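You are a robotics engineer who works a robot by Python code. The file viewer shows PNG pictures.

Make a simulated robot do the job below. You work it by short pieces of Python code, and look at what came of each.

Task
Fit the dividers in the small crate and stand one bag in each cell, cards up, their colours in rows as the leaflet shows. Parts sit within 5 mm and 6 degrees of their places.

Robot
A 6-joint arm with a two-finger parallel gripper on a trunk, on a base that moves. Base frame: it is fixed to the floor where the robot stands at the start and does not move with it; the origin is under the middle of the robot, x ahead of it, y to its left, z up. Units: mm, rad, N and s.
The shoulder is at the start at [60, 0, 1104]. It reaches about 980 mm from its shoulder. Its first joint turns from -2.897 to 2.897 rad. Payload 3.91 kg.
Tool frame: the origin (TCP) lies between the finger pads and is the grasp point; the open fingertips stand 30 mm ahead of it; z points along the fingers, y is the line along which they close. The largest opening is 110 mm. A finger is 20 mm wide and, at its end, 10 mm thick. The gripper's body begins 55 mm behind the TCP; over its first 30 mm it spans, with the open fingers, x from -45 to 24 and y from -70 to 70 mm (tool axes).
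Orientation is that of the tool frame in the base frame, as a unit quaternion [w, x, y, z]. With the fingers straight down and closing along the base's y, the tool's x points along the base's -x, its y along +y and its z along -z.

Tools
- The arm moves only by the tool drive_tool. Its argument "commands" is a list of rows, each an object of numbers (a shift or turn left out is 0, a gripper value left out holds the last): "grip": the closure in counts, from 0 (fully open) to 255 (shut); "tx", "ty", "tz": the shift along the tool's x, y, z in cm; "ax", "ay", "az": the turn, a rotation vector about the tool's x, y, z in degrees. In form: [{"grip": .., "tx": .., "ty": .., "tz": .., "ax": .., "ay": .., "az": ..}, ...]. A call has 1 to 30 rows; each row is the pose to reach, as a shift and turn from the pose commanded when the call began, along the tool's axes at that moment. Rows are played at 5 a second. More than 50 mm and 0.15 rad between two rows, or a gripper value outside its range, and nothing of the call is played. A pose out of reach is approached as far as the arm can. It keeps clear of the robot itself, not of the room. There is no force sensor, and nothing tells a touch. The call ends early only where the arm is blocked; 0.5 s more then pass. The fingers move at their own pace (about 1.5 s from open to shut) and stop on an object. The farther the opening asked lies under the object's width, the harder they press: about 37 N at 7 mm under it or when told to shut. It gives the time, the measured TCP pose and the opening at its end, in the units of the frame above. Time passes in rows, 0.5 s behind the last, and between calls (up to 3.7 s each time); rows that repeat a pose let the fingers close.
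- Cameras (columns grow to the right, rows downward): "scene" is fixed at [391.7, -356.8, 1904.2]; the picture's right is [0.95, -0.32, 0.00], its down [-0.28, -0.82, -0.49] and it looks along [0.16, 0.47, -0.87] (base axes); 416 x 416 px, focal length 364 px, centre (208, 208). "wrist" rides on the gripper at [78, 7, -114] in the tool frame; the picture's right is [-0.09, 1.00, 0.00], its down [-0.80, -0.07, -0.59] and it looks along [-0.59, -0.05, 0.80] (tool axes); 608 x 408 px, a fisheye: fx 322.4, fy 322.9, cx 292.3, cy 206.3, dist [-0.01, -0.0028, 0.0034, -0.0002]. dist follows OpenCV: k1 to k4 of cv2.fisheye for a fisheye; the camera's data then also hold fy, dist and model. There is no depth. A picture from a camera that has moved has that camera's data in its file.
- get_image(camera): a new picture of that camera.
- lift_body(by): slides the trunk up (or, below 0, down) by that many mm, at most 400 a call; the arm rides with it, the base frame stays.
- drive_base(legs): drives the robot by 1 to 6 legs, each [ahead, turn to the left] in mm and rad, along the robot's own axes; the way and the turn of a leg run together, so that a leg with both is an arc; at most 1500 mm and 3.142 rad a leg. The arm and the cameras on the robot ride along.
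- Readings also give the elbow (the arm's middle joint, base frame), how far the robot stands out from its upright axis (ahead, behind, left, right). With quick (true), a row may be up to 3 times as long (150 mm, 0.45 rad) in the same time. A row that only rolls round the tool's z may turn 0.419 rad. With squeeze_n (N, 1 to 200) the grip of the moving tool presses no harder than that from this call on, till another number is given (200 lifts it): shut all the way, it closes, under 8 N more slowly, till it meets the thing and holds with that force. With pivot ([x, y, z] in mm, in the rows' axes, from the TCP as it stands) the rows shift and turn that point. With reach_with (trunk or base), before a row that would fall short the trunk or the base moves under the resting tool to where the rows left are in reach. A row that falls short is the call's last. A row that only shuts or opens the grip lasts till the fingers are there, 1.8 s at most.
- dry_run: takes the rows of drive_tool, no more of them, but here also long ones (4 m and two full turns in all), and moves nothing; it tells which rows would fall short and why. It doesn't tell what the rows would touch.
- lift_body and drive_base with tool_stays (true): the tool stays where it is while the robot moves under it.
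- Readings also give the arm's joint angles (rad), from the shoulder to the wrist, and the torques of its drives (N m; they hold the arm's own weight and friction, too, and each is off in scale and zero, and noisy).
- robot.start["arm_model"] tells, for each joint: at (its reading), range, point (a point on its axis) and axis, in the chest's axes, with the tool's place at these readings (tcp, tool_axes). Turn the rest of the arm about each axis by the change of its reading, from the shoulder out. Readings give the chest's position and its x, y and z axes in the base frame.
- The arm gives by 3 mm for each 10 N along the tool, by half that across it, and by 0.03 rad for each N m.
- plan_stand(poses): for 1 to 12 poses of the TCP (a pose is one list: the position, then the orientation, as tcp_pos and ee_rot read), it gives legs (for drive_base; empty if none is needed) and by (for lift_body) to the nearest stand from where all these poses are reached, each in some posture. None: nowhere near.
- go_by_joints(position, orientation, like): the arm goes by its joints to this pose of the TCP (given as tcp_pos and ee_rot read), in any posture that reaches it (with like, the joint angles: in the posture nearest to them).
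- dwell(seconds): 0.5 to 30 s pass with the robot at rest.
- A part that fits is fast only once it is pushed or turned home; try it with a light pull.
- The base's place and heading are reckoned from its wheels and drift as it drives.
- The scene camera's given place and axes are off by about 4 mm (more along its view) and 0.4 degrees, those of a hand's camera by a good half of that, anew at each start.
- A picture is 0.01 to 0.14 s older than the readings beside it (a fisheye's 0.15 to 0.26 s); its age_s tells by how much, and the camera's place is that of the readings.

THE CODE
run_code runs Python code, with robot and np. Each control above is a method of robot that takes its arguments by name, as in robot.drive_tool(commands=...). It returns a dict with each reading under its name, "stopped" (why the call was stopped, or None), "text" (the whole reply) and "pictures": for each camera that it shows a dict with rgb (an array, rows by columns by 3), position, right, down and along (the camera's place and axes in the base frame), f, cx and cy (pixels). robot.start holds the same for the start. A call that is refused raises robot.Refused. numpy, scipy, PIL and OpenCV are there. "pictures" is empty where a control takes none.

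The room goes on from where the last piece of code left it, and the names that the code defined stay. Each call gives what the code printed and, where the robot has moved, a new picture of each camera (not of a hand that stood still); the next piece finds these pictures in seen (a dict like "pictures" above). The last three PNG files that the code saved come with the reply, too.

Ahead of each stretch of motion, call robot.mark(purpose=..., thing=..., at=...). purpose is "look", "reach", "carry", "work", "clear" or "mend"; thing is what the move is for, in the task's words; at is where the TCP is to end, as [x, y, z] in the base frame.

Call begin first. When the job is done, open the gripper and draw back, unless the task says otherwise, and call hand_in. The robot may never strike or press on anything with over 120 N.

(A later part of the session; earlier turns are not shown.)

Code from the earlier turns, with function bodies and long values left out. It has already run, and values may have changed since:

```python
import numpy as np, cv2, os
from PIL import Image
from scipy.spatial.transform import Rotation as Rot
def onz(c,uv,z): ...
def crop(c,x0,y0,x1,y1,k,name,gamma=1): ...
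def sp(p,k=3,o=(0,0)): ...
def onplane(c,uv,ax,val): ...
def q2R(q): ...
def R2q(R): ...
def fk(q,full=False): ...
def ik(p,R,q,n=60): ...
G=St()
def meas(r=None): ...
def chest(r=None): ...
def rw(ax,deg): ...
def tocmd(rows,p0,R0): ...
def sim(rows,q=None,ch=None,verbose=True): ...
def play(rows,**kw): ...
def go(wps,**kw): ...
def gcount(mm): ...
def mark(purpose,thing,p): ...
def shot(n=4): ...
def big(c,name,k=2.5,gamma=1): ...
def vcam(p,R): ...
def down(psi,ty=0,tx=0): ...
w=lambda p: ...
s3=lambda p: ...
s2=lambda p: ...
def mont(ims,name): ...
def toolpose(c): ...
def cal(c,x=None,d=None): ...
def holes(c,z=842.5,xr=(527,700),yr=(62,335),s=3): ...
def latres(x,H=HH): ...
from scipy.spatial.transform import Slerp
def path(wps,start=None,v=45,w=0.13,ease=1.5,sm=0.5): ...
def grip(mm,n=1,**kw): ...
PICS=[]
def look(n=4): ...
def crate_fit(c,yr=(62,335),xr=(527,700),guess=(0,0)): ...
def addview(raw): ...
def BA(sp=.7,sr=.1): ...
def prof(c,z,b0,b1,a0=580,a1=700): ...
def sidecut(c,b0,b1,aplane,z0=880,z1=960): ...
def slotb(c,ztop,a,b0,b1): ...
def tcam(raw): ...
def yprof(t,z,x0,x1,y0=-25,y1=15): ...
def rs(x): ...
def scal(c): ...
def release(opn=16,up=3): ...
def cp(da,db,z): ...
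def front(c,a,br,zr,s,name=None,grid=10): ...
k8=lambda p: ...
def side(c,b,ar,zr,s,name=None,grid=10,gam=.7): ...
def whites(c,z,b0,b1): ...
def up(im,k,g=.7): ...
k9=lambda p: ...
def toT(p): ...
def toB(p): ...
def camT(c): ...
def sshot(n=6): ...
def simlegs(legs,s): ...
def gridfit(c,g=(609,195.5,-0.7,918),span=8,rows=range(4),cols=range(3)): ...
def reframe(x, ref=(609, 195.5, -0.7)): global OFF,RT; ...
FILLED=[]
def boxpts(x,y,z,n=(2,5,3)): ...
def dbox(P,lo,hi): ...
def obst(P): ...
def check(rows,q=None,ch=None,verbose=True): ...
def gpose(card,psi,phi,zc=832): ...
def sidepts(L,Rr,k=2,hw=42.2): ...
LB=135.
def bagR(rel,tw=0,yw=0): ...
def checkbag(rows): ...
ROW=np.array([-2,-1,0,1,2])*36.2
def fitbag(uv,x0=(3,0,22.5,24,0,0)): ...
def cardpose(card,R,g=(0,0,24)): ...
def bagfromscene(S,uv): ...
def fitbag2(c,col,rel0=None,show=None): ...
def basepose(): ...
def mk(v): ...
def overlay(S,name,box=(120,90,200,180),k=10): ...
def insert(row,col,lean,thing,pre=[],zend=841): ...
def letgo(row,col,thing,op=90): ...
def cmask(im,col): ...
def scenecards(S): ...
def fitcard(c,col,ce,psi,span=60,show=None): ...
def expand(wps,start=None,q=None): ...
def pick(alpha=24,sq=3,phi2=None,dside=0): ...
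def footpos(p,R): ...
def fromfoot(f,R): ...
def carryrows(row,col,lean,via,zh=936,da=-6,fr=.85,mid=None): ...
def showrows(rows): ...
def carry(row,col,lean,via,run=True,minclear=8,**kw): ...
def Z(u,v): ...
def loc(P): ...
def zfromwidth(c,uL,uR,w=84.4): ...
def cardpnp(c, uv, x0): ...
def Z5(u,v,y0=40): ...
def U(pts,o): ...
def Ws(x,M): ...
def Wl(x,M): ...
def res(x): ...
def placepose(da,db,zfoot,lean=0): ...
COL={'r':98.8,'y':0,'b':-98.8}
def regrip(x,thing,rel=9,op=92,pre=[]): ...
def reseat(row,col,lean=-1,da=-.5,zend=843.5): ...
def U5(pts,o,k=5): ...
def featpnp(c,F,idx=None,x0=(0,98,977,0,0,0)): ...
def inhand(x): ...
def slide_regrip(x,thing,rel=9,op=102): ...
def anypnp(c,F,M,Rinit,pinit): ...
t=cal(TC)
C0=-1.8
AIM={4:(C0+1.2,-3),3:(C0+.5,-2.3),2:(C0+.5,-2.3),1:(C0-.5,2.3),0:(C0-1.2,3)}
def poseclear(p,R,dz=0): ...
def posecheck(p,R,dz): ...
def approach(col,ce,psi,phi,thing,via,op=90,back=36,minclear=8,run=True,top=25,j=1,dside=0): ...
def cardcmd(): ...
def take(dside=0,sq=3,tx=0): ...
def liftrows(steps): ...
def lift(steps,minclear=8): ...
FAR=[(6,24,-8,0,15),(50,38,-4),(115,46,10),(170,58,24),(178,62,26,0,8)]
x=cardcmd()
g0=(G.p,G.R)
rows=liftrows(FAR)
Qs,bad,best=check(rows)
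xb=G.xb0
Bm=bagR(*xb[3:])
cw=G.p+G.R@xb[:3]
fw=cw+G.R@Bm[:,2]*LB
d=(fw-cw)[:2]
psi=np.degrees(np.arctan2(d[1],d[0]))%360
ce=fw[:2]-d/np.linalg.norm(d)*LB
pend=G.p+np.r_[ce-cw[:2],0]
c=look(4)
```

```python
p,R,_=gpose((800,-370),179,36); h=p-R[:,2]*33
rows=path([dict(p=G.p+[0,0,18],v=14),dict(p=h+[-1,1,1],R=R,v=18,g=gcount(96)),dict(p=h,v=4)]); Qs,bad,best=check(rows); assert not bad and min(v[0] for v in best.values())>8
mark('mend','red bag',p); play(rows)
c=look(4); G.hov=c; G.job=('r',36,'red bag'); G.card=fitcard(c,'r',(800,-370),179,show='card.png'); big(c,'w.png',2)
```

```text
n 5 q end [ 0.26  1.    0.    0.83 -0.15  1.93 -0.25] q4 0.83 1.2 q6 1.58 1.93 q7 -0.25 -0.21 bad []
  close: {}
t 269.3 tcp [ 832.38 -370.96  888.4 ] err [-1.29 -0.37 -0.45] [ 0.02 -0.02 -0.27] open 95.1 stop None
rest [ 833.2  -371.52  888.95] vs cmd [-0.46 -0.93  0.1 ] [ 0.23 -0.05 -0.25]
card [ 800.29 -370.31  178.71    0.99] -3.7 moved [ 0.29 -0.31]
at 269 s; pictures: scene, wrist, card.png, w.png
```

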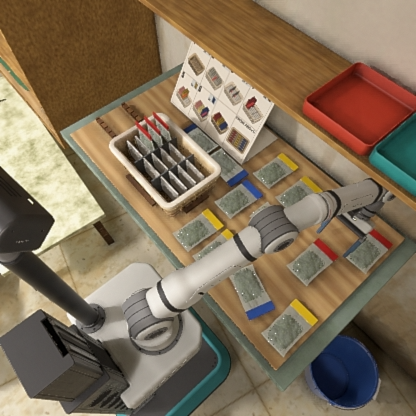

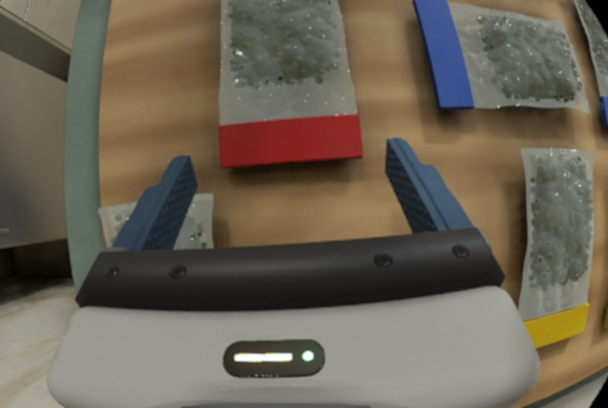

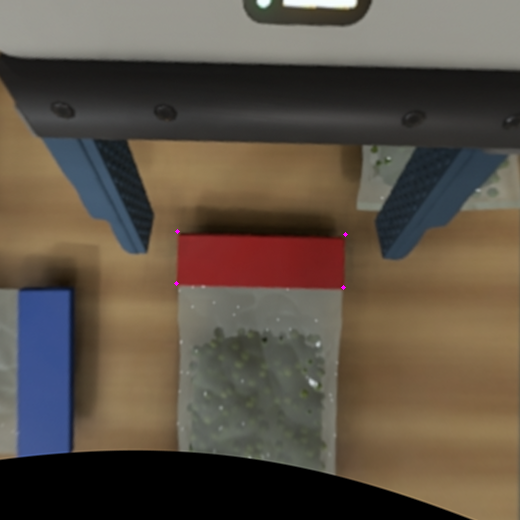

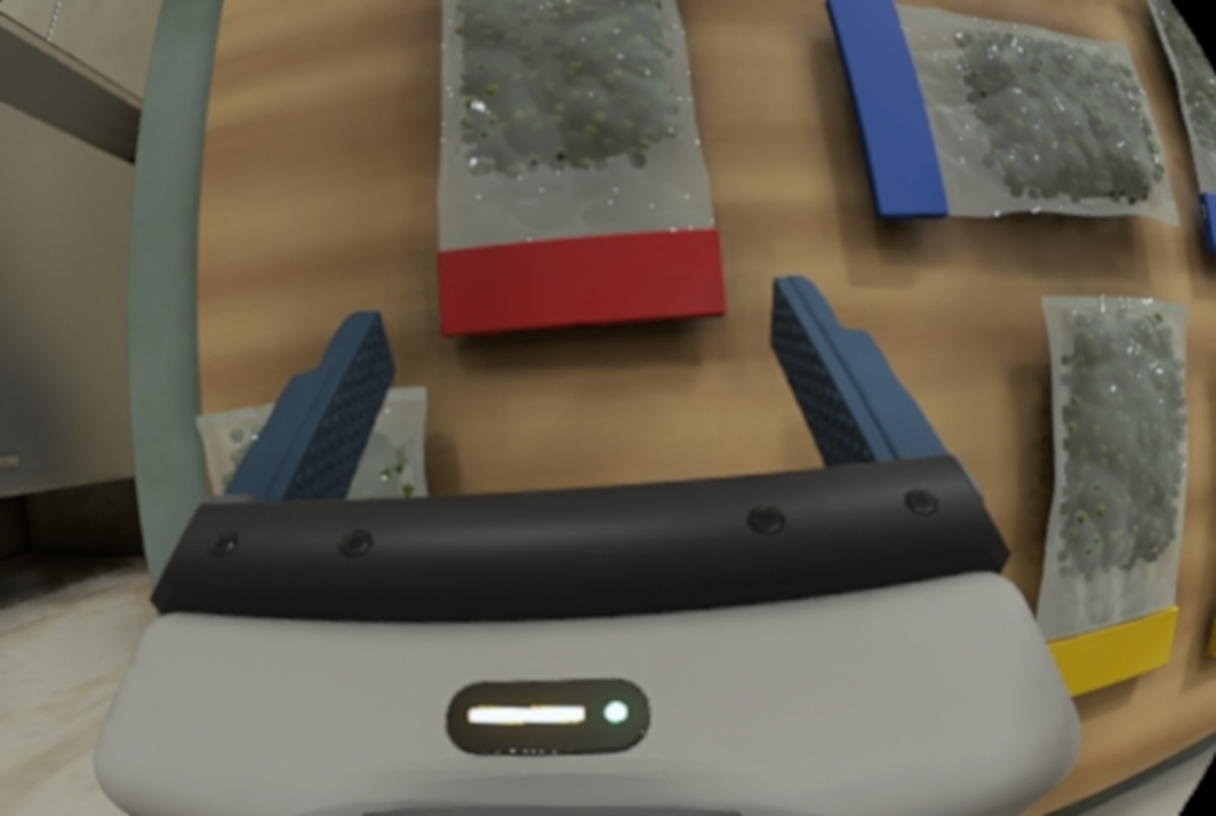

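```python
def take(dside=0,sq=3,zc=831.5):
    col,phi,thing=G.job; x=cardcmd(); card=x[:2]; psi=x[2]
    p,R,s=gpose(card,psi,phi,zc); p=p+R[:,1]*dside; e=G.p-p; e=e-R[:,1]*(e@R[:,1])
    rows=path([dict(p=p+e*.55,R=R,v=15),dict(p=p+e*.2,v=15),dict(p=p,v=7)])
    Qs,bad,best=check(rows); assert not bad
    mark('reach',thing,p); play(rows)
    r=grip(0,n=2,squeeze_n=sq)
    if r['opening']>84.55: r=grip(0,n=2)
    assert 83<r['opening']<85
    G.tk=(card+R[:2,1]*dside,psi,phi,s)
def arc(phi,alpha=26,phi2=None,fwd=0):
    phi2=phi if phi2 is None else phi2
    return [(LB*(1-np.cos(np.radians(al)))+fwd*al/alpha,LB*np.sin(np.radians(al)),phi+(phi2-phi)*al/alpha,0,15 if al<alpha else 9) for al in np.linspace(0,alpha,5)[1:]]
G.job=('r',31,'red bag'); take(); c=lift(arc(31,26,fwd=6))
```

```text
card [ 800.81 -369.38  178.62    0.99] -3.7 moved [0.52 0.93]
n 4 q end [ 0.27  0.88  0.    1.1  -0.13  1.69 -0.23] q4 0.93 1.1 q6 1.69 1.84 q7 -0.24 -0.23 bad []
  close: {}
t 270.6 tcp [ 812.66 -369.08  863.6 ] err [-0.08  0.58  1.23] [-0.12 -0.11 -0.12] open 94.9 stop None
t 272.0 tcp [ 812.77 -369.34  863.5 ] err [0.03 0.32 1.13] [-0.07  0.14 -0.12] open 84.3 stop None
n 6 q end [ 0.28  0.77  0.    1.14 -0.13  1.76 -0.25] q4 1.1 1.14 q6 1.7 1.76 q7 -0.25 -0.23 bad []
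  close: {}
t 273.7 tcp [ 793.27 -370.68  920.8 ] err [ 0.19 -1.49 -0.75] [-0.09 -0.11 -0.02] open 84.3 stop None
rest [ 793.95 -370.81  923.23] vs cmd [ 0.87 -1.63  1.68] [ 0.06 -0.08 -0.11]
bag [ 0.73  0.02 26.84 28.47  1.2   0.07] -4.11
at 274 s; pictures: scene, wrist, bag.png
```

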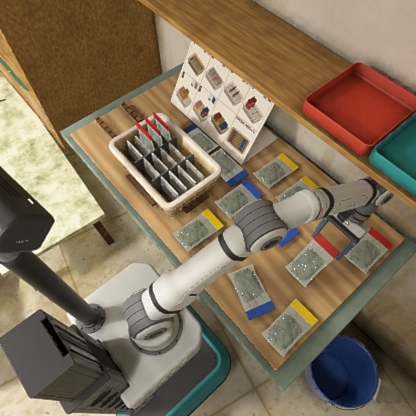

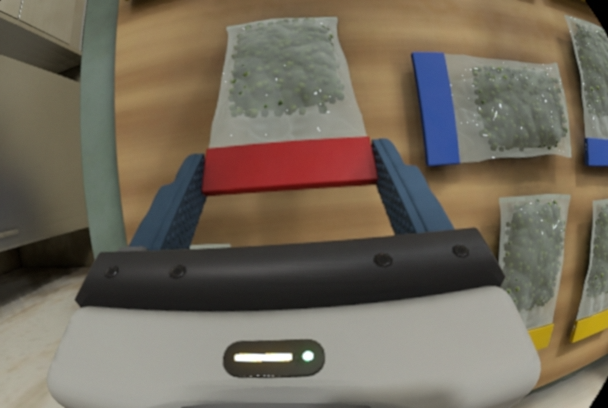

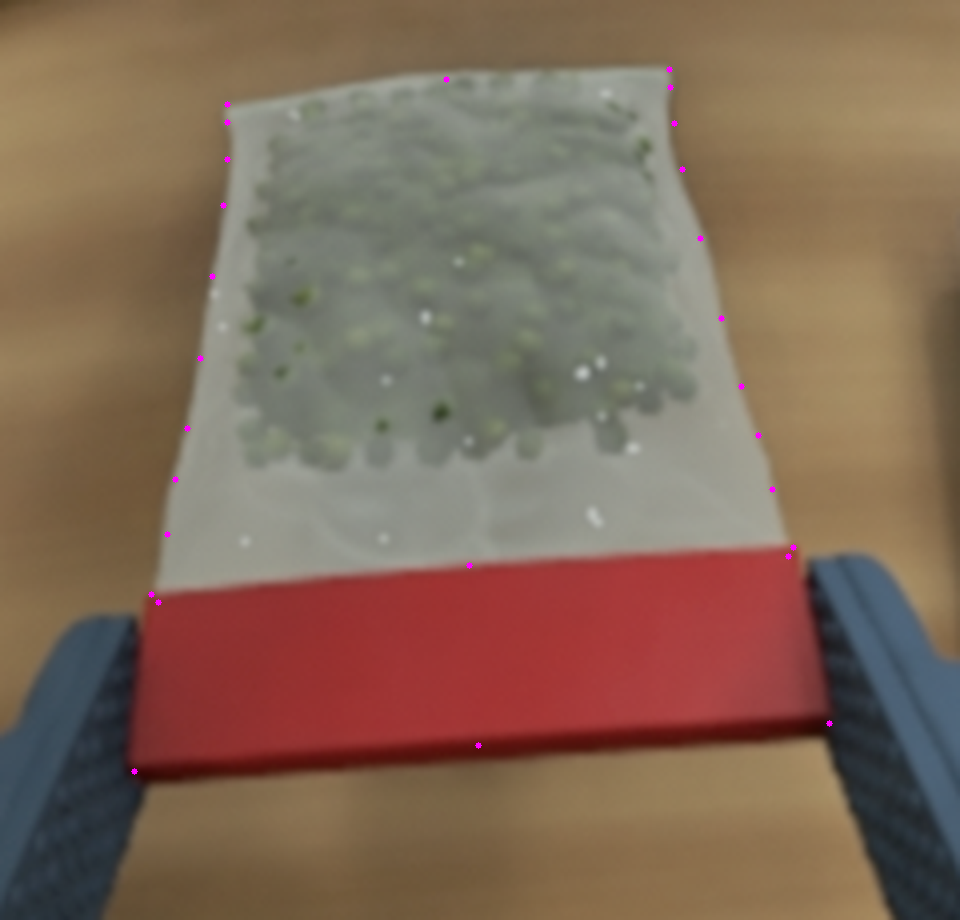

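```python
def carryrows(row,col,via,zh=934,da=-6,fr=.85,mid=None):
    h,Rh=placepose(ROW[row]+C0-1,COL[col],zh,0); fh=footpos(h,Rh)
    p0=via[-1]['p']; R0=via[-1].get('R',G.R); f0=footpos(p0,R0)
    F=[f0,np.array(mid if mid is not None else [fh[0]+da+(f0[0]-fh[0])*.15,min(-35,fh[1]-110),958]),fh+[da*.5,-45,22],fh+[0,-3,16]]
    L=np.r_[0,np.cumsum(np.linalg.norm(np.diff(F,axis=0),axis=1))]; sl=Slerp([0,1],Rot.from_matrix([R0,Rh])); wps=[]
    Lr=L[2]*fr
    for l in sorted(set(np.r_[np.linspace(0,L[1],5)[1:],np.linspace(L[1],L[2],3)[1:],L[3]].tolist())):
        R=sl([min(1,l/Lr)]).as_matrix()[0]; wps.append(dict(p=fromfoot(np.array([np.interp(l,L,np.array(F)[:,i]) for i in range(3)]),R),R=R))
    wps[-1]['v']=32
    return path(expand(via+wps+[dict(p=h+[0,0,3],R=Rh,v=14),dict(p=h,v=4)]))
def carry(row,col,via,run=True,minclear=8,**kw):
    rows=carryrows(row,col,via,**kw); Qs,bad,best=check(rows); bb=checkbag(rows[1:-3])
    if not run: showrows(rows); return rows
    assert not bad and min(v[0] for v in best.values())>minclear and min(v[0] for k,v in bb.items() if k!='table')>4
    mark('carry',G.job[2],placepose(ROW[row]+AIM[row][0],COL[col],841.5,AIM[row][1])[0]); play(rows,squeeze_n=11)
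    c=look(4); xb=fitbag3(c,col,rel0=G.xb[3],show='bag.png'); G.xb2=xb; G.cell=(row,col)
    return c
via=[dict(p=G.p+[-25,5,28],R=down(179,25),v=25),dict(p=G.p+[-75,40,75],R=down(179,10))]
rows=carry(1,'r',via,run=False)
```

```text
n 22 q end [-1.15  0.3   0.    1.43 -0.43  1.25  1.25] q4 1.2 1.89 q6 1.18 1.72 q7 -0.26 1.25 bad []
  close: {'wrist-shelf': (-18, 3), 'fore-shelf': (-18, 3)}
  bag close: {'table': (9, 0)}
[ 785. -368.  930.] [-0.49  0.01 -0.87] [ 661. -365.  830.]
[ 768. -363.  949.] [-0.42  0.01 -0.91] [ 652. -361.  840.]
[ 745. -348.  971.] [-0.31  0.01 -0.95] [ 642. -347.  849.]
[ 722. -330.  993.] [-0.2   0.   -0.98] [ 634. -328.  860.]
[ 705. -296. 1011.] [-0.13  0.   -0.99] [ 627. -295.  872.]
[ 691. -258. 1027.] [-0.08  0.   -1.  ] [ 619. -257.  884.]
[ 676. -220. 1043.] [-0.03  0.   -1.  ] [ 612. -219.  897.]
[ 661. -182. 1059.] [ 0.02  0.   -1.  ] [ 604. -181.  910.]
[ 646. -143. 1074.] [ 0.07  0.   -1.  ] [ 597. -143.  922.]
[ 631. -105. 1089.] [ 0.12  0.   -0.99] [ 589. -105.  935.]
[ 615.  -67. 1104.] [ 0.17  0.   -0.99] [582. -66. 947.]
[ 601.  -27. 1115.] [ 0.22  0.   -0.98] [576. -27. 957.]
[ 592.   15. 1116.] [ 0.27  0.   -0.96] [574.  16. 957.]
[ 582.   58. 1116.] [ 0.32  0.   -0.95] [573.  59. 957.]
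[ 573.  101. 1117.] [ 0.37  0.   -0.93] [573. 101. 957.]
[ 568.  145. 1116.] [ 0.4   0.   -0.92] [572. 145. 957.]
[ 564.  189. 1116.] [ 0.41  0.   -0.91] [571. 189. 956.]
[ 560.  232. 1116.] [ 0.43  0.   -0.9 ] [570. 232. 956.]
[ 560.  268. 1113.] [ 0.44  0.   -0.9 ] [571. 268. 953.]
[ 561.  290. 1106.] [ 0.44  0.   -0.9 ] [572. 291. 946.]
[ 561.  294. 1096.] [ 0.44  0.   -0.9 ] [572. 294. 936.]
[ 561.  294. 1093.] [ 0.44  0.   -0.9 ] [572. 294. 934.]
at 274 s; pictures: none, as the robot has not moved
```

```python
LY={'R5':(967.9,-460.6,180.5),'Y4':(970.4,-60.9,178),'Y5':(957.4,-184.1,177.7),'Y1':(611,-56.7,179),'Y2':(610.1,-156.9,180),'Y3':(608.5,-460,181),'B2':(782,7.7,90),'B3':(787.6,-58.6,178),'B4':(748.1,-264.9,90),'B5':(514.7,-373.5,72.6),'B1':(785,298,270)}
obst0=obst
def obst(P):
    o=obst0(P)
    if LY: o['lying']=np.min([dbox((P-[a,b,0])@rw('z',ps),(-13,-43,830),(135,43,856)) for a,b,ps in LY.values()],0)
    return o
for via in ([dict(p=G.p+[-30,5,28],R=down(179,30),v=25),dict(p=G.p+[-125,40,50],R=down(179,20))],
            [dict(p=G.p+[-30,5,28],R=down(179,30),v=25),dict(p=G.p+[-120,50,62],R=down(179,12))],
            [dict(p=G.p+[-30,5,28],R=down(179,28),v=25),dict(p=G.p+[-105,45,62],R=down(179,8))]):
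    rows=carryrows(1,'r',via); check(rows); checkbag(rows[1:-3])
```

```text
n 22 q end [-1.15  0.3   0.    1.43 -0.43  1.25  1.25] q4 1.18 1.89 q6 1.2 1.74 q7 -0.25 1.25 bad []
  close: {'wrist-shelf': (5, 3), 'fore-shelf': (2, 2)}
  bag close: {'lying': (-5, 2)}
n 22 q end [-1.15  0.3   0.    1.43 -0.43  1.25  1.25] q4 1.18 1.92 q6 1.19 1.74 q7 -0.25 1.25 bad []
  close: {'wrist-shelf': (0, 3), 'fore-shelf': (-2, 2)}
  bag close: {'lying': (0, 3)}
n 23 q end [-1.15  0.3   0.    1.43 -0.43  1.25  1.25] q4 1.19 1.94 q6 1.18 1.73 q7 -0.26 1.25 bad []
  close: {'wrist-shelf': (-7, 3), 'fore-shelf': (-7, 3)}
  bag close: {'table': (12, 0)}
at 274 s; pictures: none, as the robot has not moved
```

```python
def standvia(steps):
    """steps: (shift of the foot, turn of the hand)"""
    f0=footpos(G.p,G.R); out=[]
    for df,dphi in steps:
        R=G.R@rw('y',dphi); out.append(dict(p=fromfoot(f0+df,R),R=R,w=.17))
    return out
for st in ([([-18,4,3],-12),([-38,12,8],-28),([-42,22,32],-44)],[([-22,4,4],-10),([-42,14,12],-26),([-45,22,38],-42)]):
    via=standvia(st); rows=carryrows(1,'r',via); check(rows); checkbag(rows[1:-3])
showrows(rows)
```

```text
n 23 q end [-1.15  0.3   0.    1.43 -0.43  1.25  1.25] q4 1.27 2.1 q6 0.97 1.65 q7 -0.43 1.25 bad []
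  close: {'wrist-shelf': (5, 1), 'fore-shelf': (4, 1)}
  bag close: {'table': (-2, 0)}
n 23 q end [-1.15  0.3   0.    1.43 -0.43  1.25  1.25] q4 1.27 2.08 q6 1.01 1.65 q7 -0.41 1.25 bad []
  close: {'wrist-shelf': (6, 1), 'fore-shelf': (5, 1)}
  bag close: {'table': (-1, 0)}
[ 776. -367.  932.] [-0.45  0.01 -0.89] [ 656. -365.  827.]
[ 742. -363.  952.] [-0.31  0.01 -0.95] [ 639. -360.  830.]
[ 709. -356.  972.] [-0.15  0.   -0.99] [ 628. -355.  835.]
[ 680. -351.  994.] [ 0.01 -0.   -1.  ] [ 622. -349.  845.]
[ 655. -342. 1017.] [ 0.16 -0.   -0.99] [ 620. -341.  861.]
[ 642. -308. 1032.] [ 0.21 -0.   -0.98] [ 615. -308.  874.]
[ 633. -268. 1045.] [ 0.23 -0.   -0.97] [ 609. -268.  887.]
[ 623. -228. 1058.] [ 0.25 -0.   -0.97] [ 603. -227.  899.]
[ 614. -187. 1070.] [ 0.27 -0.   -0.96] [ 597. -187.  911.]
[ 604. -147. 1083.] [ 0.29 -0.   -0.96] [ 591. -147.  924.]
[ 595. -107. 1096.] [ 0.31 -0.   -0.95] [ 584. -106.  936.]
[ 585.  -66. 1108.] [ 0.33 -0.   -0.94] [578. -66. 948.]
[ 577.  -25. 1117.] [ 0.35  0.   -0.94] [574. -25. 957.]
[ 573.   18. 1117.] [ 0.37  0.   -0.93] [573.  18. 958.]
[ 569.   61. 1117.] [ 0.39  0.   -0.92] [572.  61. 957.]
[ 565.  104. 1117.] [ 0.41  0.   -0.91] [572. 104. 957.]
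[ 563.  148. 1116.] [ 0.42  0.   -0.91] [571. 148. 957.]
[ 561.  191. 1116.] [ 0.43  0.   -0.9 ] [570. 191. 956.]
[ 559.  234. 1115.] [ 0.44  0.   -0.9 ] [570. 234. 956.]
[ 560.  269. 1113.] [ 0.44  0.   -0.9 ] [571. 269. 953.]
[ 561.  291. 1105.] [ 0.44  0.   -0.9 ] [572. 291. 946.]
[ 561.  294. 1096.] [ 0.44  0.   -0.9 ] [572. 294. 936.]
[ 561.  294. 1093.] [ 0.44  0.   -0.9 ] [572. 294. 934.]
at 274 s; pictures: none, as the robot has not moved
```

```python
via=standvia([([-48,8,5],-4),([-58,14,8],-24),([-52,20,36],-44)]); rows=carryrows(1,'r',via); Qs,bad,best=check(rows); checkbag(rows[1:-3]); showrows(rows[:8])
```

```text
n 24 q end [-1.15  0.3   0.    1.43 -0.43  1.25  1.25] q4 1.26 2.11 q6 0.98 1.69 q7 -0.45 1.25 bad []
  close: {'wrist-shelf': (8, 2), 'fore-shelf': (8, 2)}
  bag close: {'table': (-1, 0)}
[ 773. -366.  927.] [-0.49  0.01 -0.87] [ 648. -363.  827.]
[ 735. -361.  939.] [-0.42  0.01 -0.91] [ 618. -358.  830.]
[ 709. -357.  956.] [-0.28  0.01 -0.96] [ 610. -355.  830.]
[ 685. -354.  974.] [-0.12  0.   -0.99] [ 608. -352.  834.]
[ 662. -350.  995.] [ 0.05 -0.   -1.  ] [ 610. -349.  845.]
[ 642. -343. 1016.] [ 0.19 -0.   -0.98] [ 612. -343.  859.]
[ 631. -310. 1031.] [ 0.24 -0.   -0.97] [ 609. -310.  873.]
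[ 623. -270. 1044.] [ 0.26 -0.   -0.97] [ 603. -269.  885.]
at 274 s; pictures: none, as the robot has not moved
```

```python
via=standvia([([-54,6,5],-4),([-65,10,7],-24),([-58,16,36],-44)])
c=carry(1,'r',via); big(c,'w.png',2)
g=gridfit(c,span=6,rows=range(0,3),cols=range(2))
xb=G.xb2; G.bag=(xb[:3],bagR(*xb[3:])); print('foot',loc(footpos(G.p,G.R)))
```

```text
n 24 q end [-1.15  0.3   0.    1.43 -0.43  1.25  1.25] q4 1.26 2.12 q6 0.98 1.69 q7 -0.46 1.25 bad []
  close: {'wrist-shelf': (12, 2), 'fore-shelf': (12, 2)}
  bag close: {'table': (-1, 0), 'lying': (15, 0)}
Traceback (most recent call last):
  File "code142", line 2, in <module>
    c=carry(1,'r',via); big(c,'w.png',2)
  File "code138", line 15, in carry
    mark('carry',G.job[2],placepose(ROW[row]+AIM[row][0],COL[col],841.5,AIM[row][1])[0]); play(rows,squeeze_n=11)
                                                                                          ~~~~^^^^^^^^^^^^^^^^^^^
  File "code5", line 82, in play
    r=robot.drive_tool(commands=tocmd(ch,G.p,G.R),**kw); G.r=r
Refused: row 3 steps farther than a row can; nothing moved
at 274 s; pictures: scene, wrist
```

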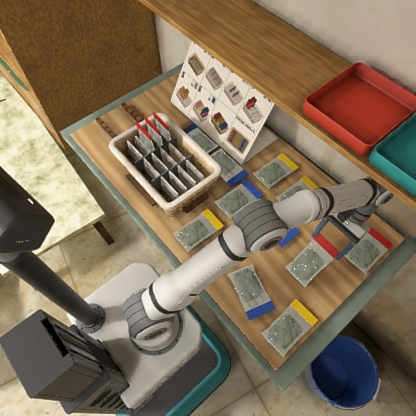

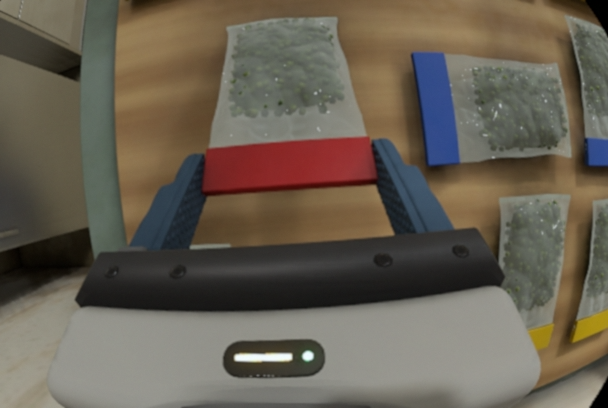

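```python
def standvia(steps):
    f0=footpos(G.p,G.R); out=[]
    for df,dphi in steps:
        R=G.R@rw('y',dphi); out.append(dict(p=fromfoot(f0+df,R),R=R,w=.14,v=38))
    return out
via=standvia([([-54,6,6],-4),([-65,10,8],-24),([-58,16,36],-44)])
c=carry(1,'r',via); big(c,'w.png',2)
g=gridfit(c,span=6,rows=range(0,3),cols=range(2))
xb=G.xb2; G.bag=(xb[:3],bagR(*xb[3:])); print('foot',loc(footpos(G.p,G.R)))
```

```text
n 25 q end [-1.15  0.3   0.    1.43 -0.43  1.25  1.25] q4 1.24 2.12 q6 0.98 1.7 q7 -0.46 1.25 bad []
  close: {'wrist-shelf': (14, 2), 'fore-shelf': (14, 2)}
  bag close: {'table': (0, 0), 'lying': (14, 0)}
t 279.1 tcp [ 560.83  294.96 1091.8 ] err [-0.45  1.16 -1.65] [-0.18  0.36  0.06] open 84.1 stop None
rest [ 563.86  294.59 1092.91] vs cmd [ 2.59  0.79 -0.54] [-0.09  0.26 -0.03]
bag [ 0.77 -0.08 27.01 27.76  0.81 -0.1 ] -3.38
grid [611.48 193.8   -1.12 917.2 ] -100.8
foot [-43.1  99.  933.9]
at 279 s; pictures: scene, wrist, bag.png, w.png
```

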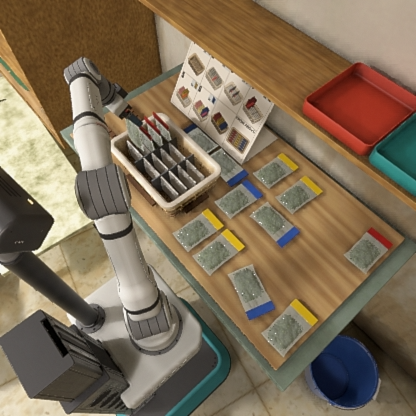

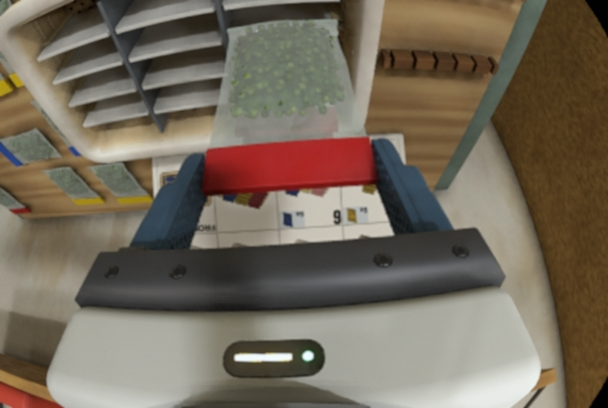

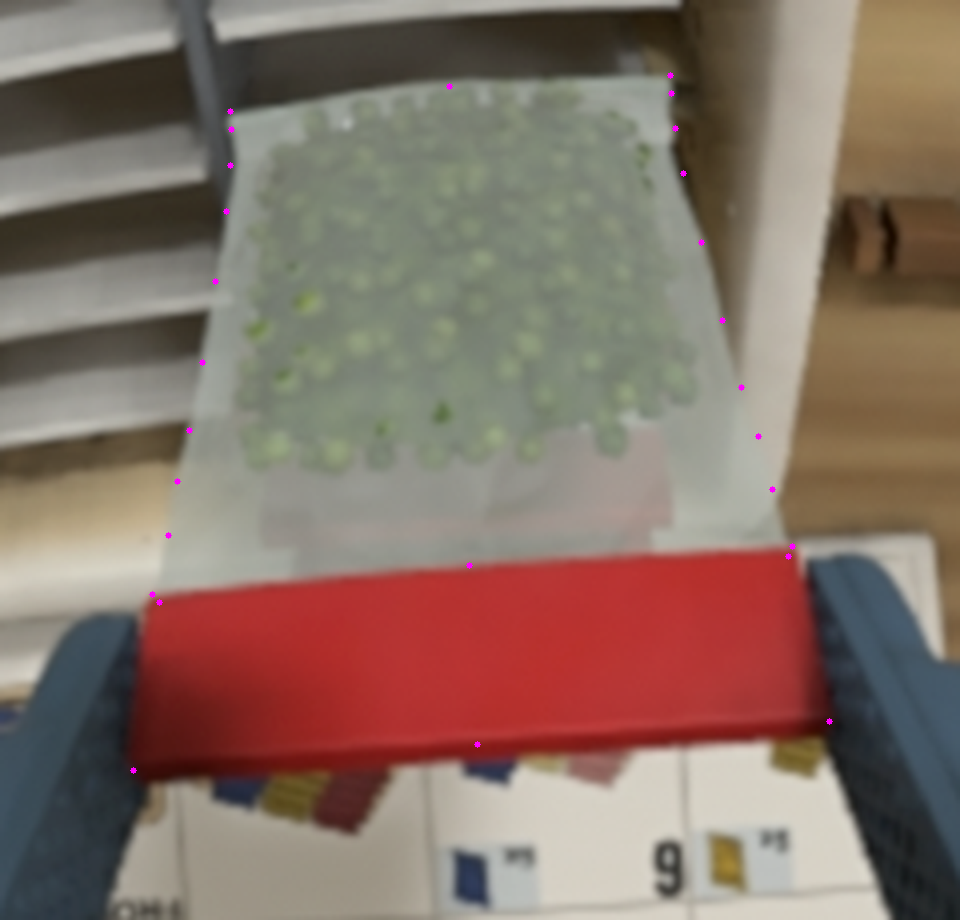

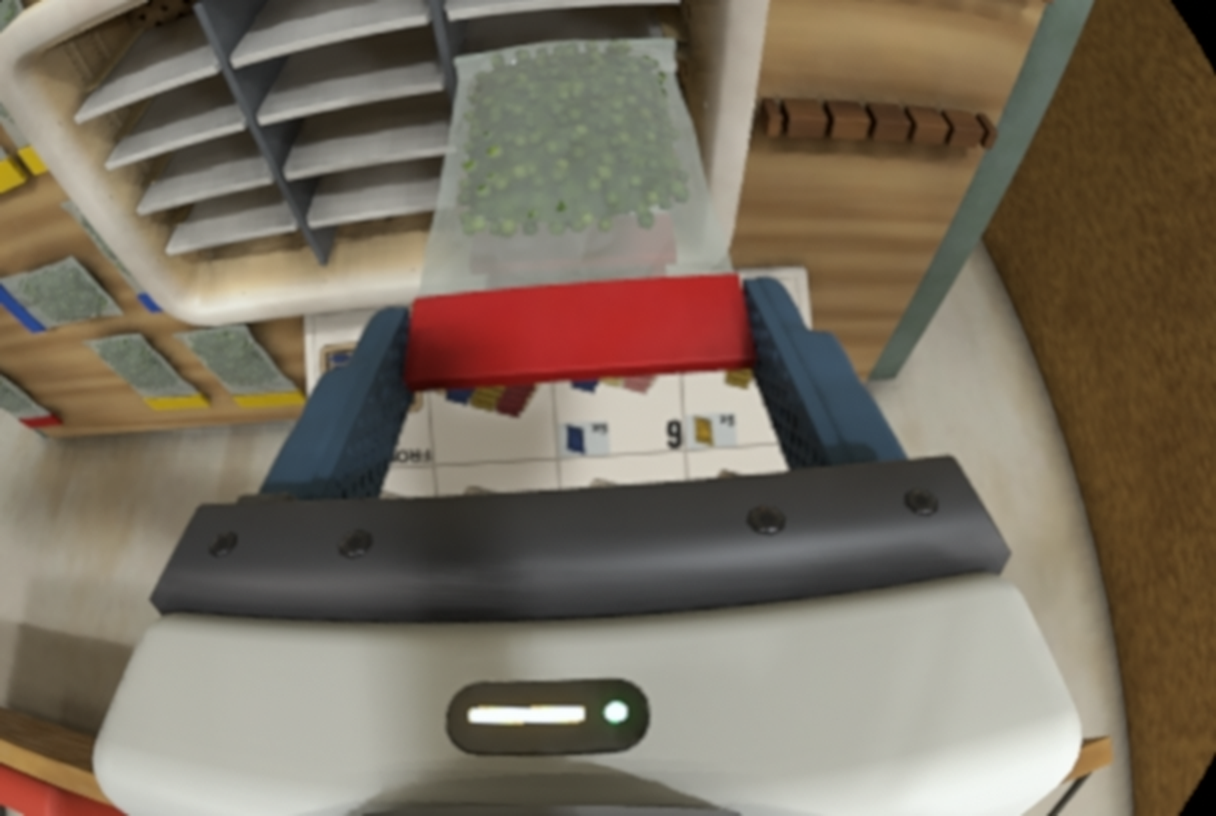

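```python
def insert(zend=841.5,db=0,da=0):
    row,col=G.cell; f,lean=AIM[row]; f+=da
    h,Rh=placepose(ROW[row]+C0+da,COL[col]+db,924,0); m,Rm=placepose(ROW[row]+C0+da,COL[col]+db,868,0); e,Re=placepose(ROW[row]+f,COL[col]+db,zend,lean)
    mark('carry',G.job[2],e)
    rows=path([dict(p=h,R=Rh,v=9,w=.06),dict(p=h-[0,0,18],v=13),dict(p=m,v=20),dict(p=e+[0,0,6],R=Re,v=16),dict(p=e,v=5)])
    Qs,bad,best=check(rows); assert not bad
    play(rows,squeeze_n=11)
    c=look(3); Image.fromarray(up(c['rgb'][20:240,150:430],4,1.1)).save('m1.png'); return c
def letgo(op=90):
    row,col=G.cell; mark('clear',G.job[2],G.p+[-10,0,45])
    play([(G.p,G.R,gcount(op))]*2); FILLED.append((ROW[row]+AIM[row][1]*3,COL[col]))
c=insert()
```

```text
n 8 q end [-1.14  0.35  0.    1.61 -0.47  1.05  1.35] q4 1.44 1.61 q6 1.05 1.24 q7 1.27 1.36 bad []
  close: {}
t 280.9 tcp [567.7 294.9 998.6] err [ 0.31  0.94 -2.51] [0.1  0.04 0.  ] open 84.1 stop None
rest [ 567.7   293.44 1000.38] vs cmd [ 0.32 -0.53 -0.73] [ 0.06 -0.04 -0.06]
at 281 s; pictures: scene, wrist, m1.png
```

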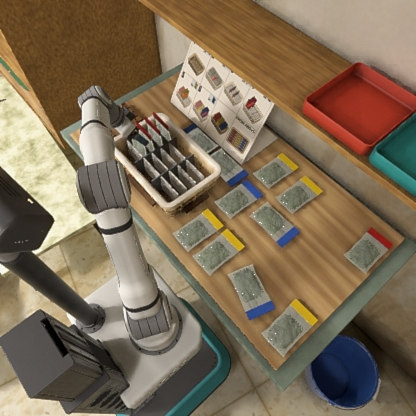

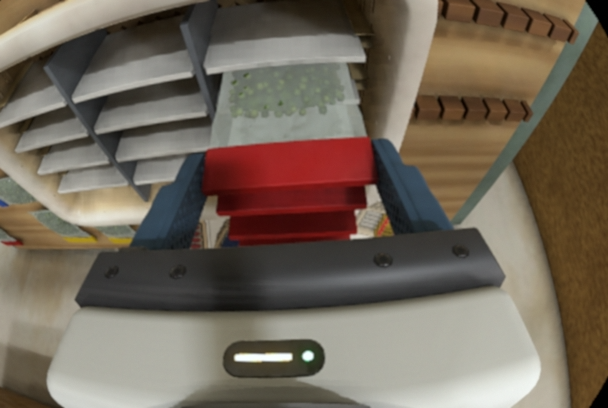

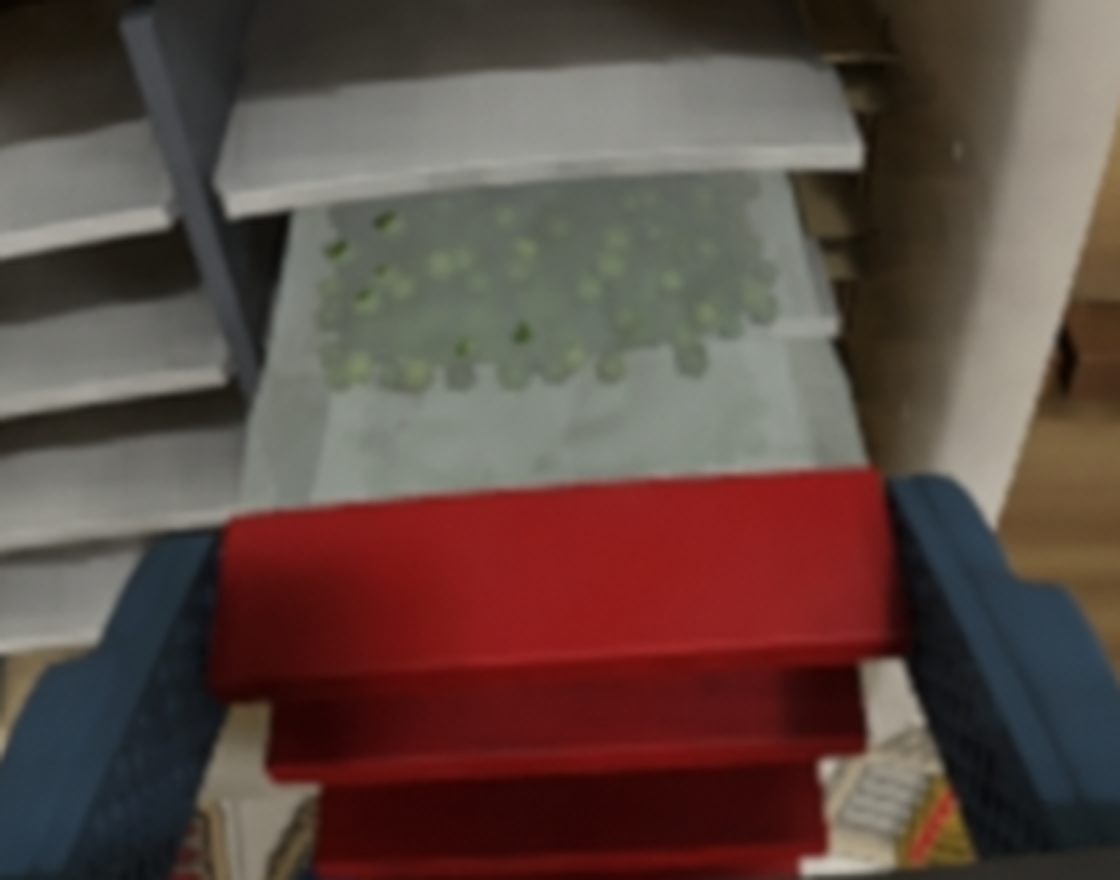

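```python
for u in U5([(892,482),(950,480),(1018,583),(1062,590),(1120,700),(215,535),(165,540),(100,655),(48,668)],[150,20],4): print(onplane(t,u,0,10)[0].round(1))
letgo(92)
c=look(3); Image.fromarray(up(c['rgb'][20:240,150:430],4,1.1)).save('m1.png')
del LY['R5']
via=[dict(p=G.p+[-8,0,42],v=25),dict(p=G.p+[5,-45,58]),dict(p=[660,-20,1015],R=down(180,-22)),dict(p=[800,-330,915],R=down(180,-16))]
rows=approach('r',(964,-457),180.5,-12,'red bag',via,op=96,top=6,j=0,run=False)
for r_ in rows: print(r_[0].round())
```

```text
[10.  42.8 29.3]
[10.  50.3 29.1]
[10.  51.   2.7]
[10.  55.5  0.7]
[ 10.   54.5 -20.1]
[ 10.  -42.9  30.4]
[ 10.  -50.   30.8]
[ 10.  -50.2   3. ]
[ 10.  -56.3   1.3]
t 281.7 tcp [567.88 294.83 998.4 ] err [ 0.5   0.86 -2.71] [0.1  0.04 0.  ] open 92.1 stop None
rest [ 567.93  293.48 1000.29] vs cmd [ 0.55 -0.48 -0.82] [ 0.06 -0.04 -0.05]
n 26 q end [ 0.39  0.95  0.    0.9   0.09  1.1  -0.43] q4 0.89 2.08 q6 0.68 1.15 q7 -0.43 1.34 bad []
  close: {}
  tips 30 zmax 1055.0
[ 565.  294. 1013.]
[ 561.  292. 1037.]
[ 568.  264. 1053.]
[ 581.  223. 1055.]
[ 594.  182. 1048.]
[ 608.  141. 1041.]
[ 621.   99. 1035.]
[ 635.   58. 1028.]
[ 648.   16. 1021.]
[ 662.  -24. 1013.]
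[ 679.  -63. 1001.]
[ 697. -102.  989.]
[ 714. -140.  976.]
[ 732. -179.  964.]
[ 749. -217.  951.]
[ 766. -256.  939.]
[ 784. -294.  927.]
[ 804. -331.  916.]
[ 836. -360.  911.]
[ 870. -388.  907.]
[ 904. -416.  904.]
[ 937. -444.  900.]
[ 953. -457.  895.]
[ 953. -457.  892.]
at 282 s; pictures: scene, wrist, m1.png
```

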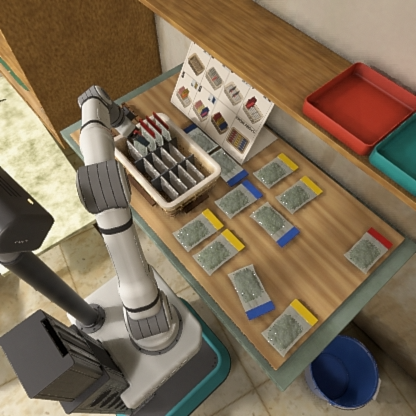

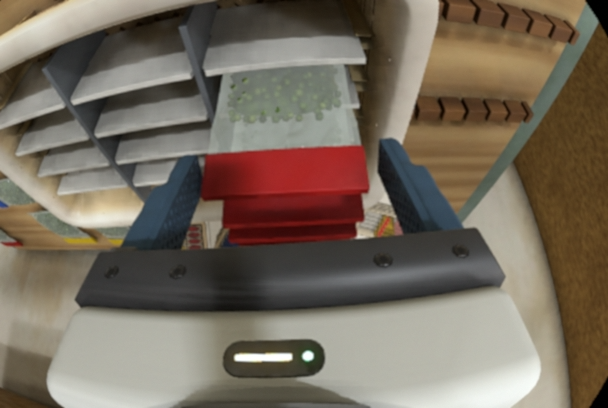

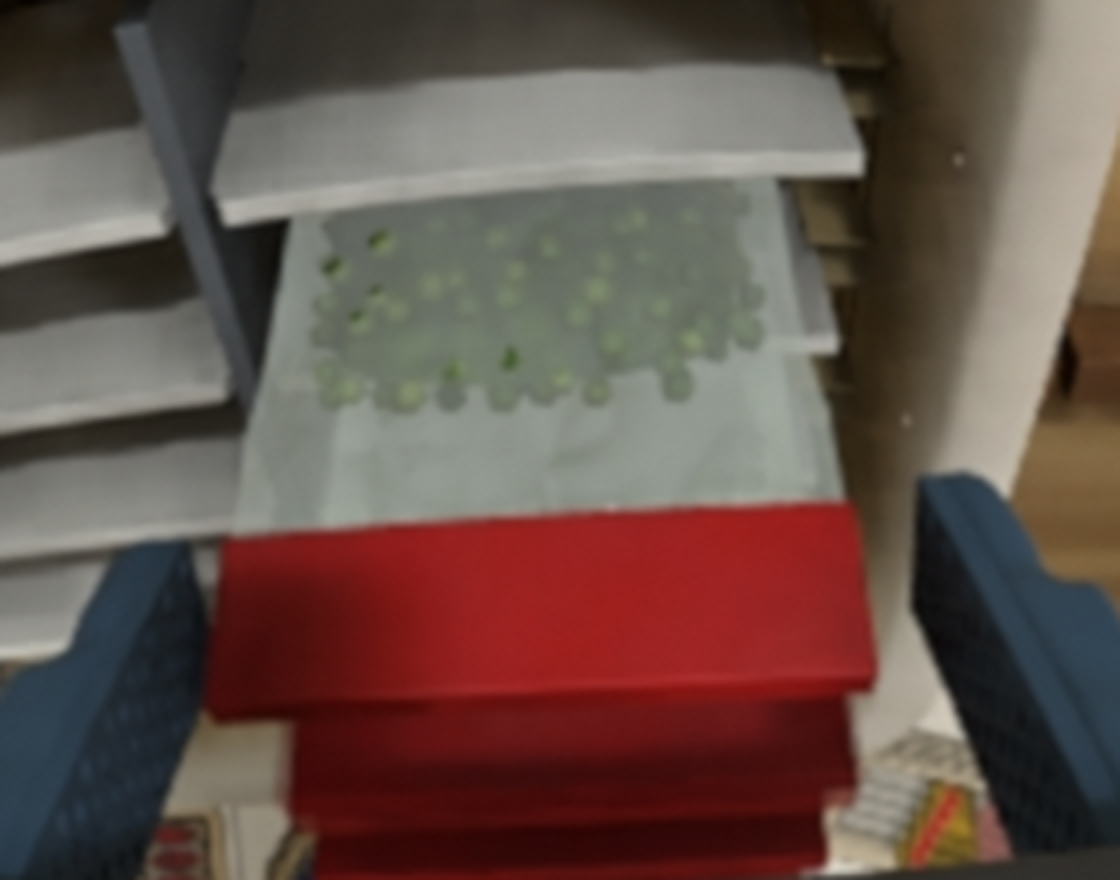

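```python
p=G.p+[-2,0,62]; mark('clear','red bag',p)
go([dict(p=G.p+[-6,0,34],v=25),dict(p=p+[0,0,-3],v=22),dict(p=p,v=5)])
c=look(4); Image.fromarray(up(c['rgb'][40:260,170:410],5,1.1)).save('m1.png')
Sx=sshot(3); Image.fromarray(up(Sx['rgb'][90:180,110:200],10,.9)).save('o.png')
```

```text
t 283.3 tcp [ 565.17  293.98 1061.4 ] err [-0.21  0.01 -1.71] [0.08 0.04 0.11] open 92.1 stop None
rest [ 566.63  293.84 1062.29] vs cmd [ 1.25 -0.13 -0.82] [0.02 0.06 0.02]
at 283 s; pictures: scene, wrist, m1.png, o.png
```

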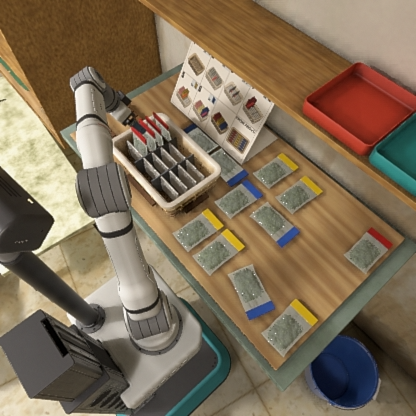

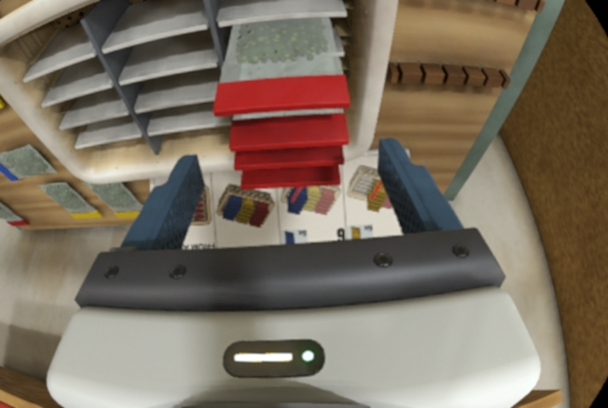

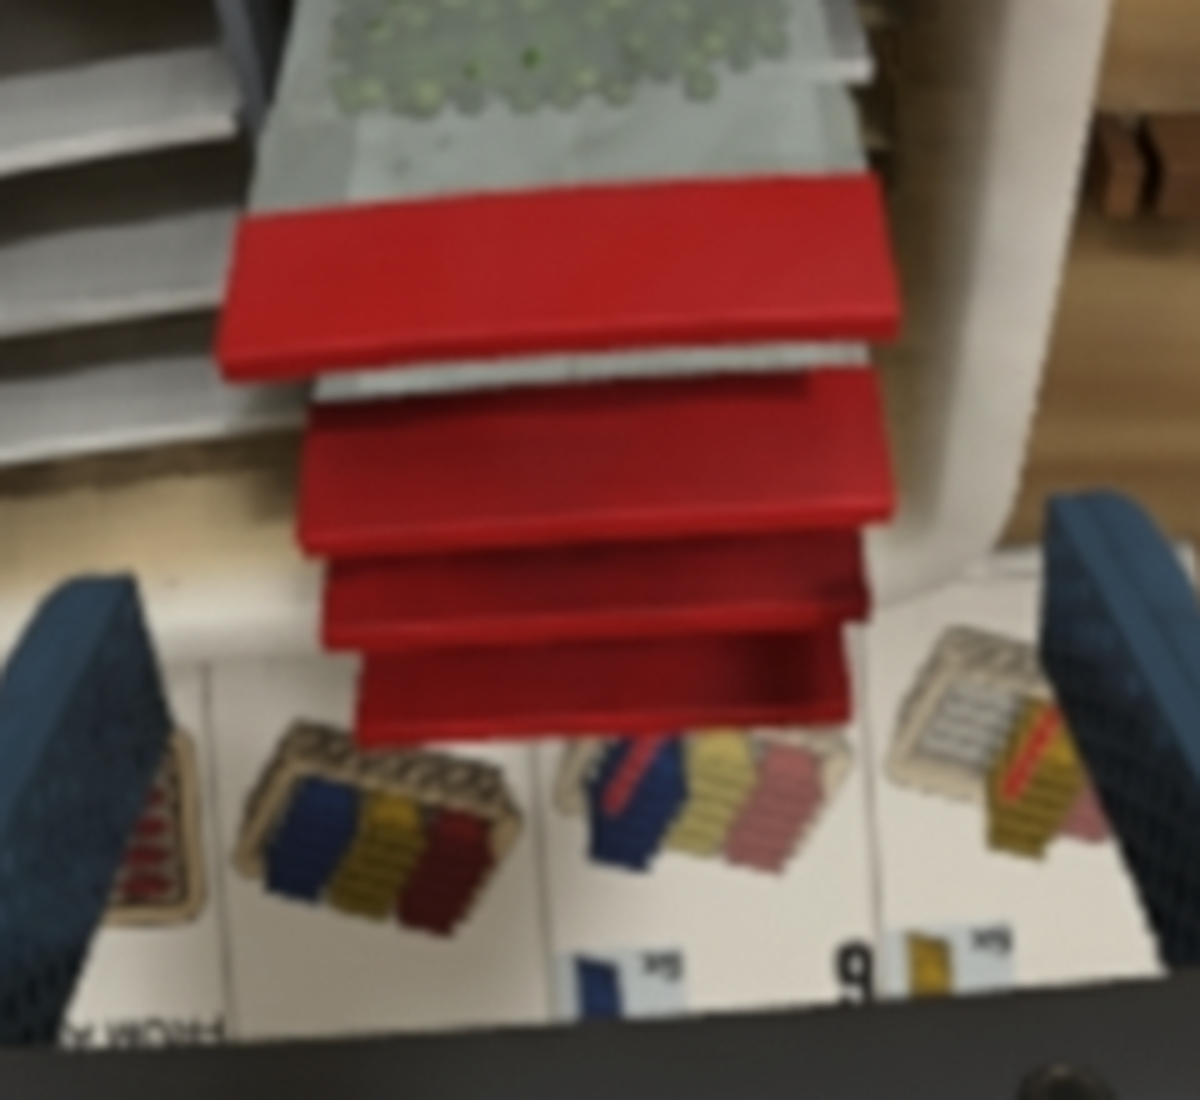

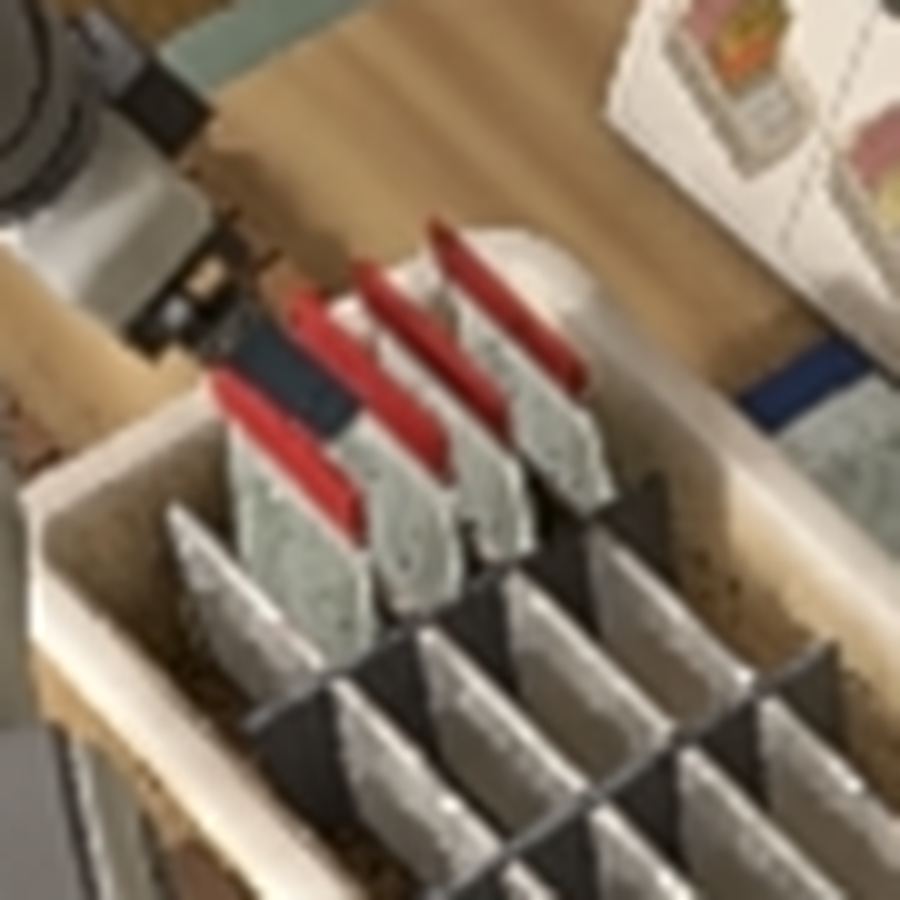

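```python
def cmdcam(c):
    pt,Rt=toolpose(PICS[-1]); c2=dict(c); d=G.p+[0,0,-1.2]-pt; c2['position']=c2['position']+d; return c2
cc=cmdcam(c); O=[170,40]
print('R4'); featpnp(cc,U5([(473,69),(531,57),(214,357),(901,311),(240,216),(876,175)],O),[3,4,5,6,7,8],(-30,98,977,0,0,0))
print('R3'); cardpnp(cc,U5([(298,535),(895,498),(311,406),(876,366)],O),[0,98,977,0,0,0])
for n,pp in(('R4',[(214,357),(901,311)]),('R3',[(298,535),(895,498)]),('R2',[(321,632),(870,600)]),('R1',[(355,735),(852,706)])):
    u=U5(pp,O); print(n,zfromwidth(cc,*u),loc(onz(cc,u,988.5).mean(0)))
```

```text
R4
[-28.7  95.5 975.5   1.6   1.4  -0. ] 0.4 foot [-32.6  98.8 840.6]
R3
card da,db,z,lean,roll,yaw [  8.9  97.7 975.   -1.9   1.1   0.5] res 0.52 mid [ 10.9  98.9 915. ] foot [ 13.4 100.4 840.1]
R4 (array([-29.9,  95.4, 988.4]), np.float64(1.9)) [-30.1  95.4 988.5]
R3 (array([  8. ,  97.7, 986.8]), np.float64(1.9)) [  6.   97.7 988.5]
R2 (array([ 32.4,  95.8, 986.5]), np.float64(2.1)) [ 29.6  95.9 988.5]
R1 (array([ 63.1,  94.9, 986.1]), np.float64(2.0)) [ 59.3  95.1 988.5]
at 283 s; pictures: none, as the robot has not moved
```

```python
AIM={4:(C0+1.3,-3),3:(C0+1.2,-2.6),2:(C0,-1.5),1:(C0-1.0,2.6),0:(C0-1.3,3)}
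COL={'r':99.5,'y':.7,'b':-97.8}
FILLED[:]=[(ROW[4]-10,96),(ROW[3]-5,96),(ROW[2]+8,97),(ROW[1]+8,96)]
via=[dict(p=[660,-20,1015],R=down(180,-22)),dict(p=[800,-330,915],R=down(180,-16))]
c=approach('r',(963,-456.5),180.2,-10,'red bag',via,op=96,top=6,j=0)
```

```text
n 24 q end [ 0.38  0.97  0.    0.85  0.07  1.16 -0.41] q4 0.83 2.08 q6 0.68 1.21 q7 -0.41 1.26 bad []
  close: {}
  tips 30 zmax 1060.0
t 288.2 tcp [ 952.89 -457.86  892.  ] err [-1.37 -1.33 -0.08] [-0.17  0.1  -0.08] open 94.9 stop None
rest [ 953.66 -457.91  893.61] vs cmd [-0.59 -1.38  1.53] [-0.12  0.02 -0.23]
card [ 963.19 -459.01  180.48    1.  ] -3.79 moved [ 0.19 -2.51]
at 288 s; pictures: scene, wrist, card.png
```

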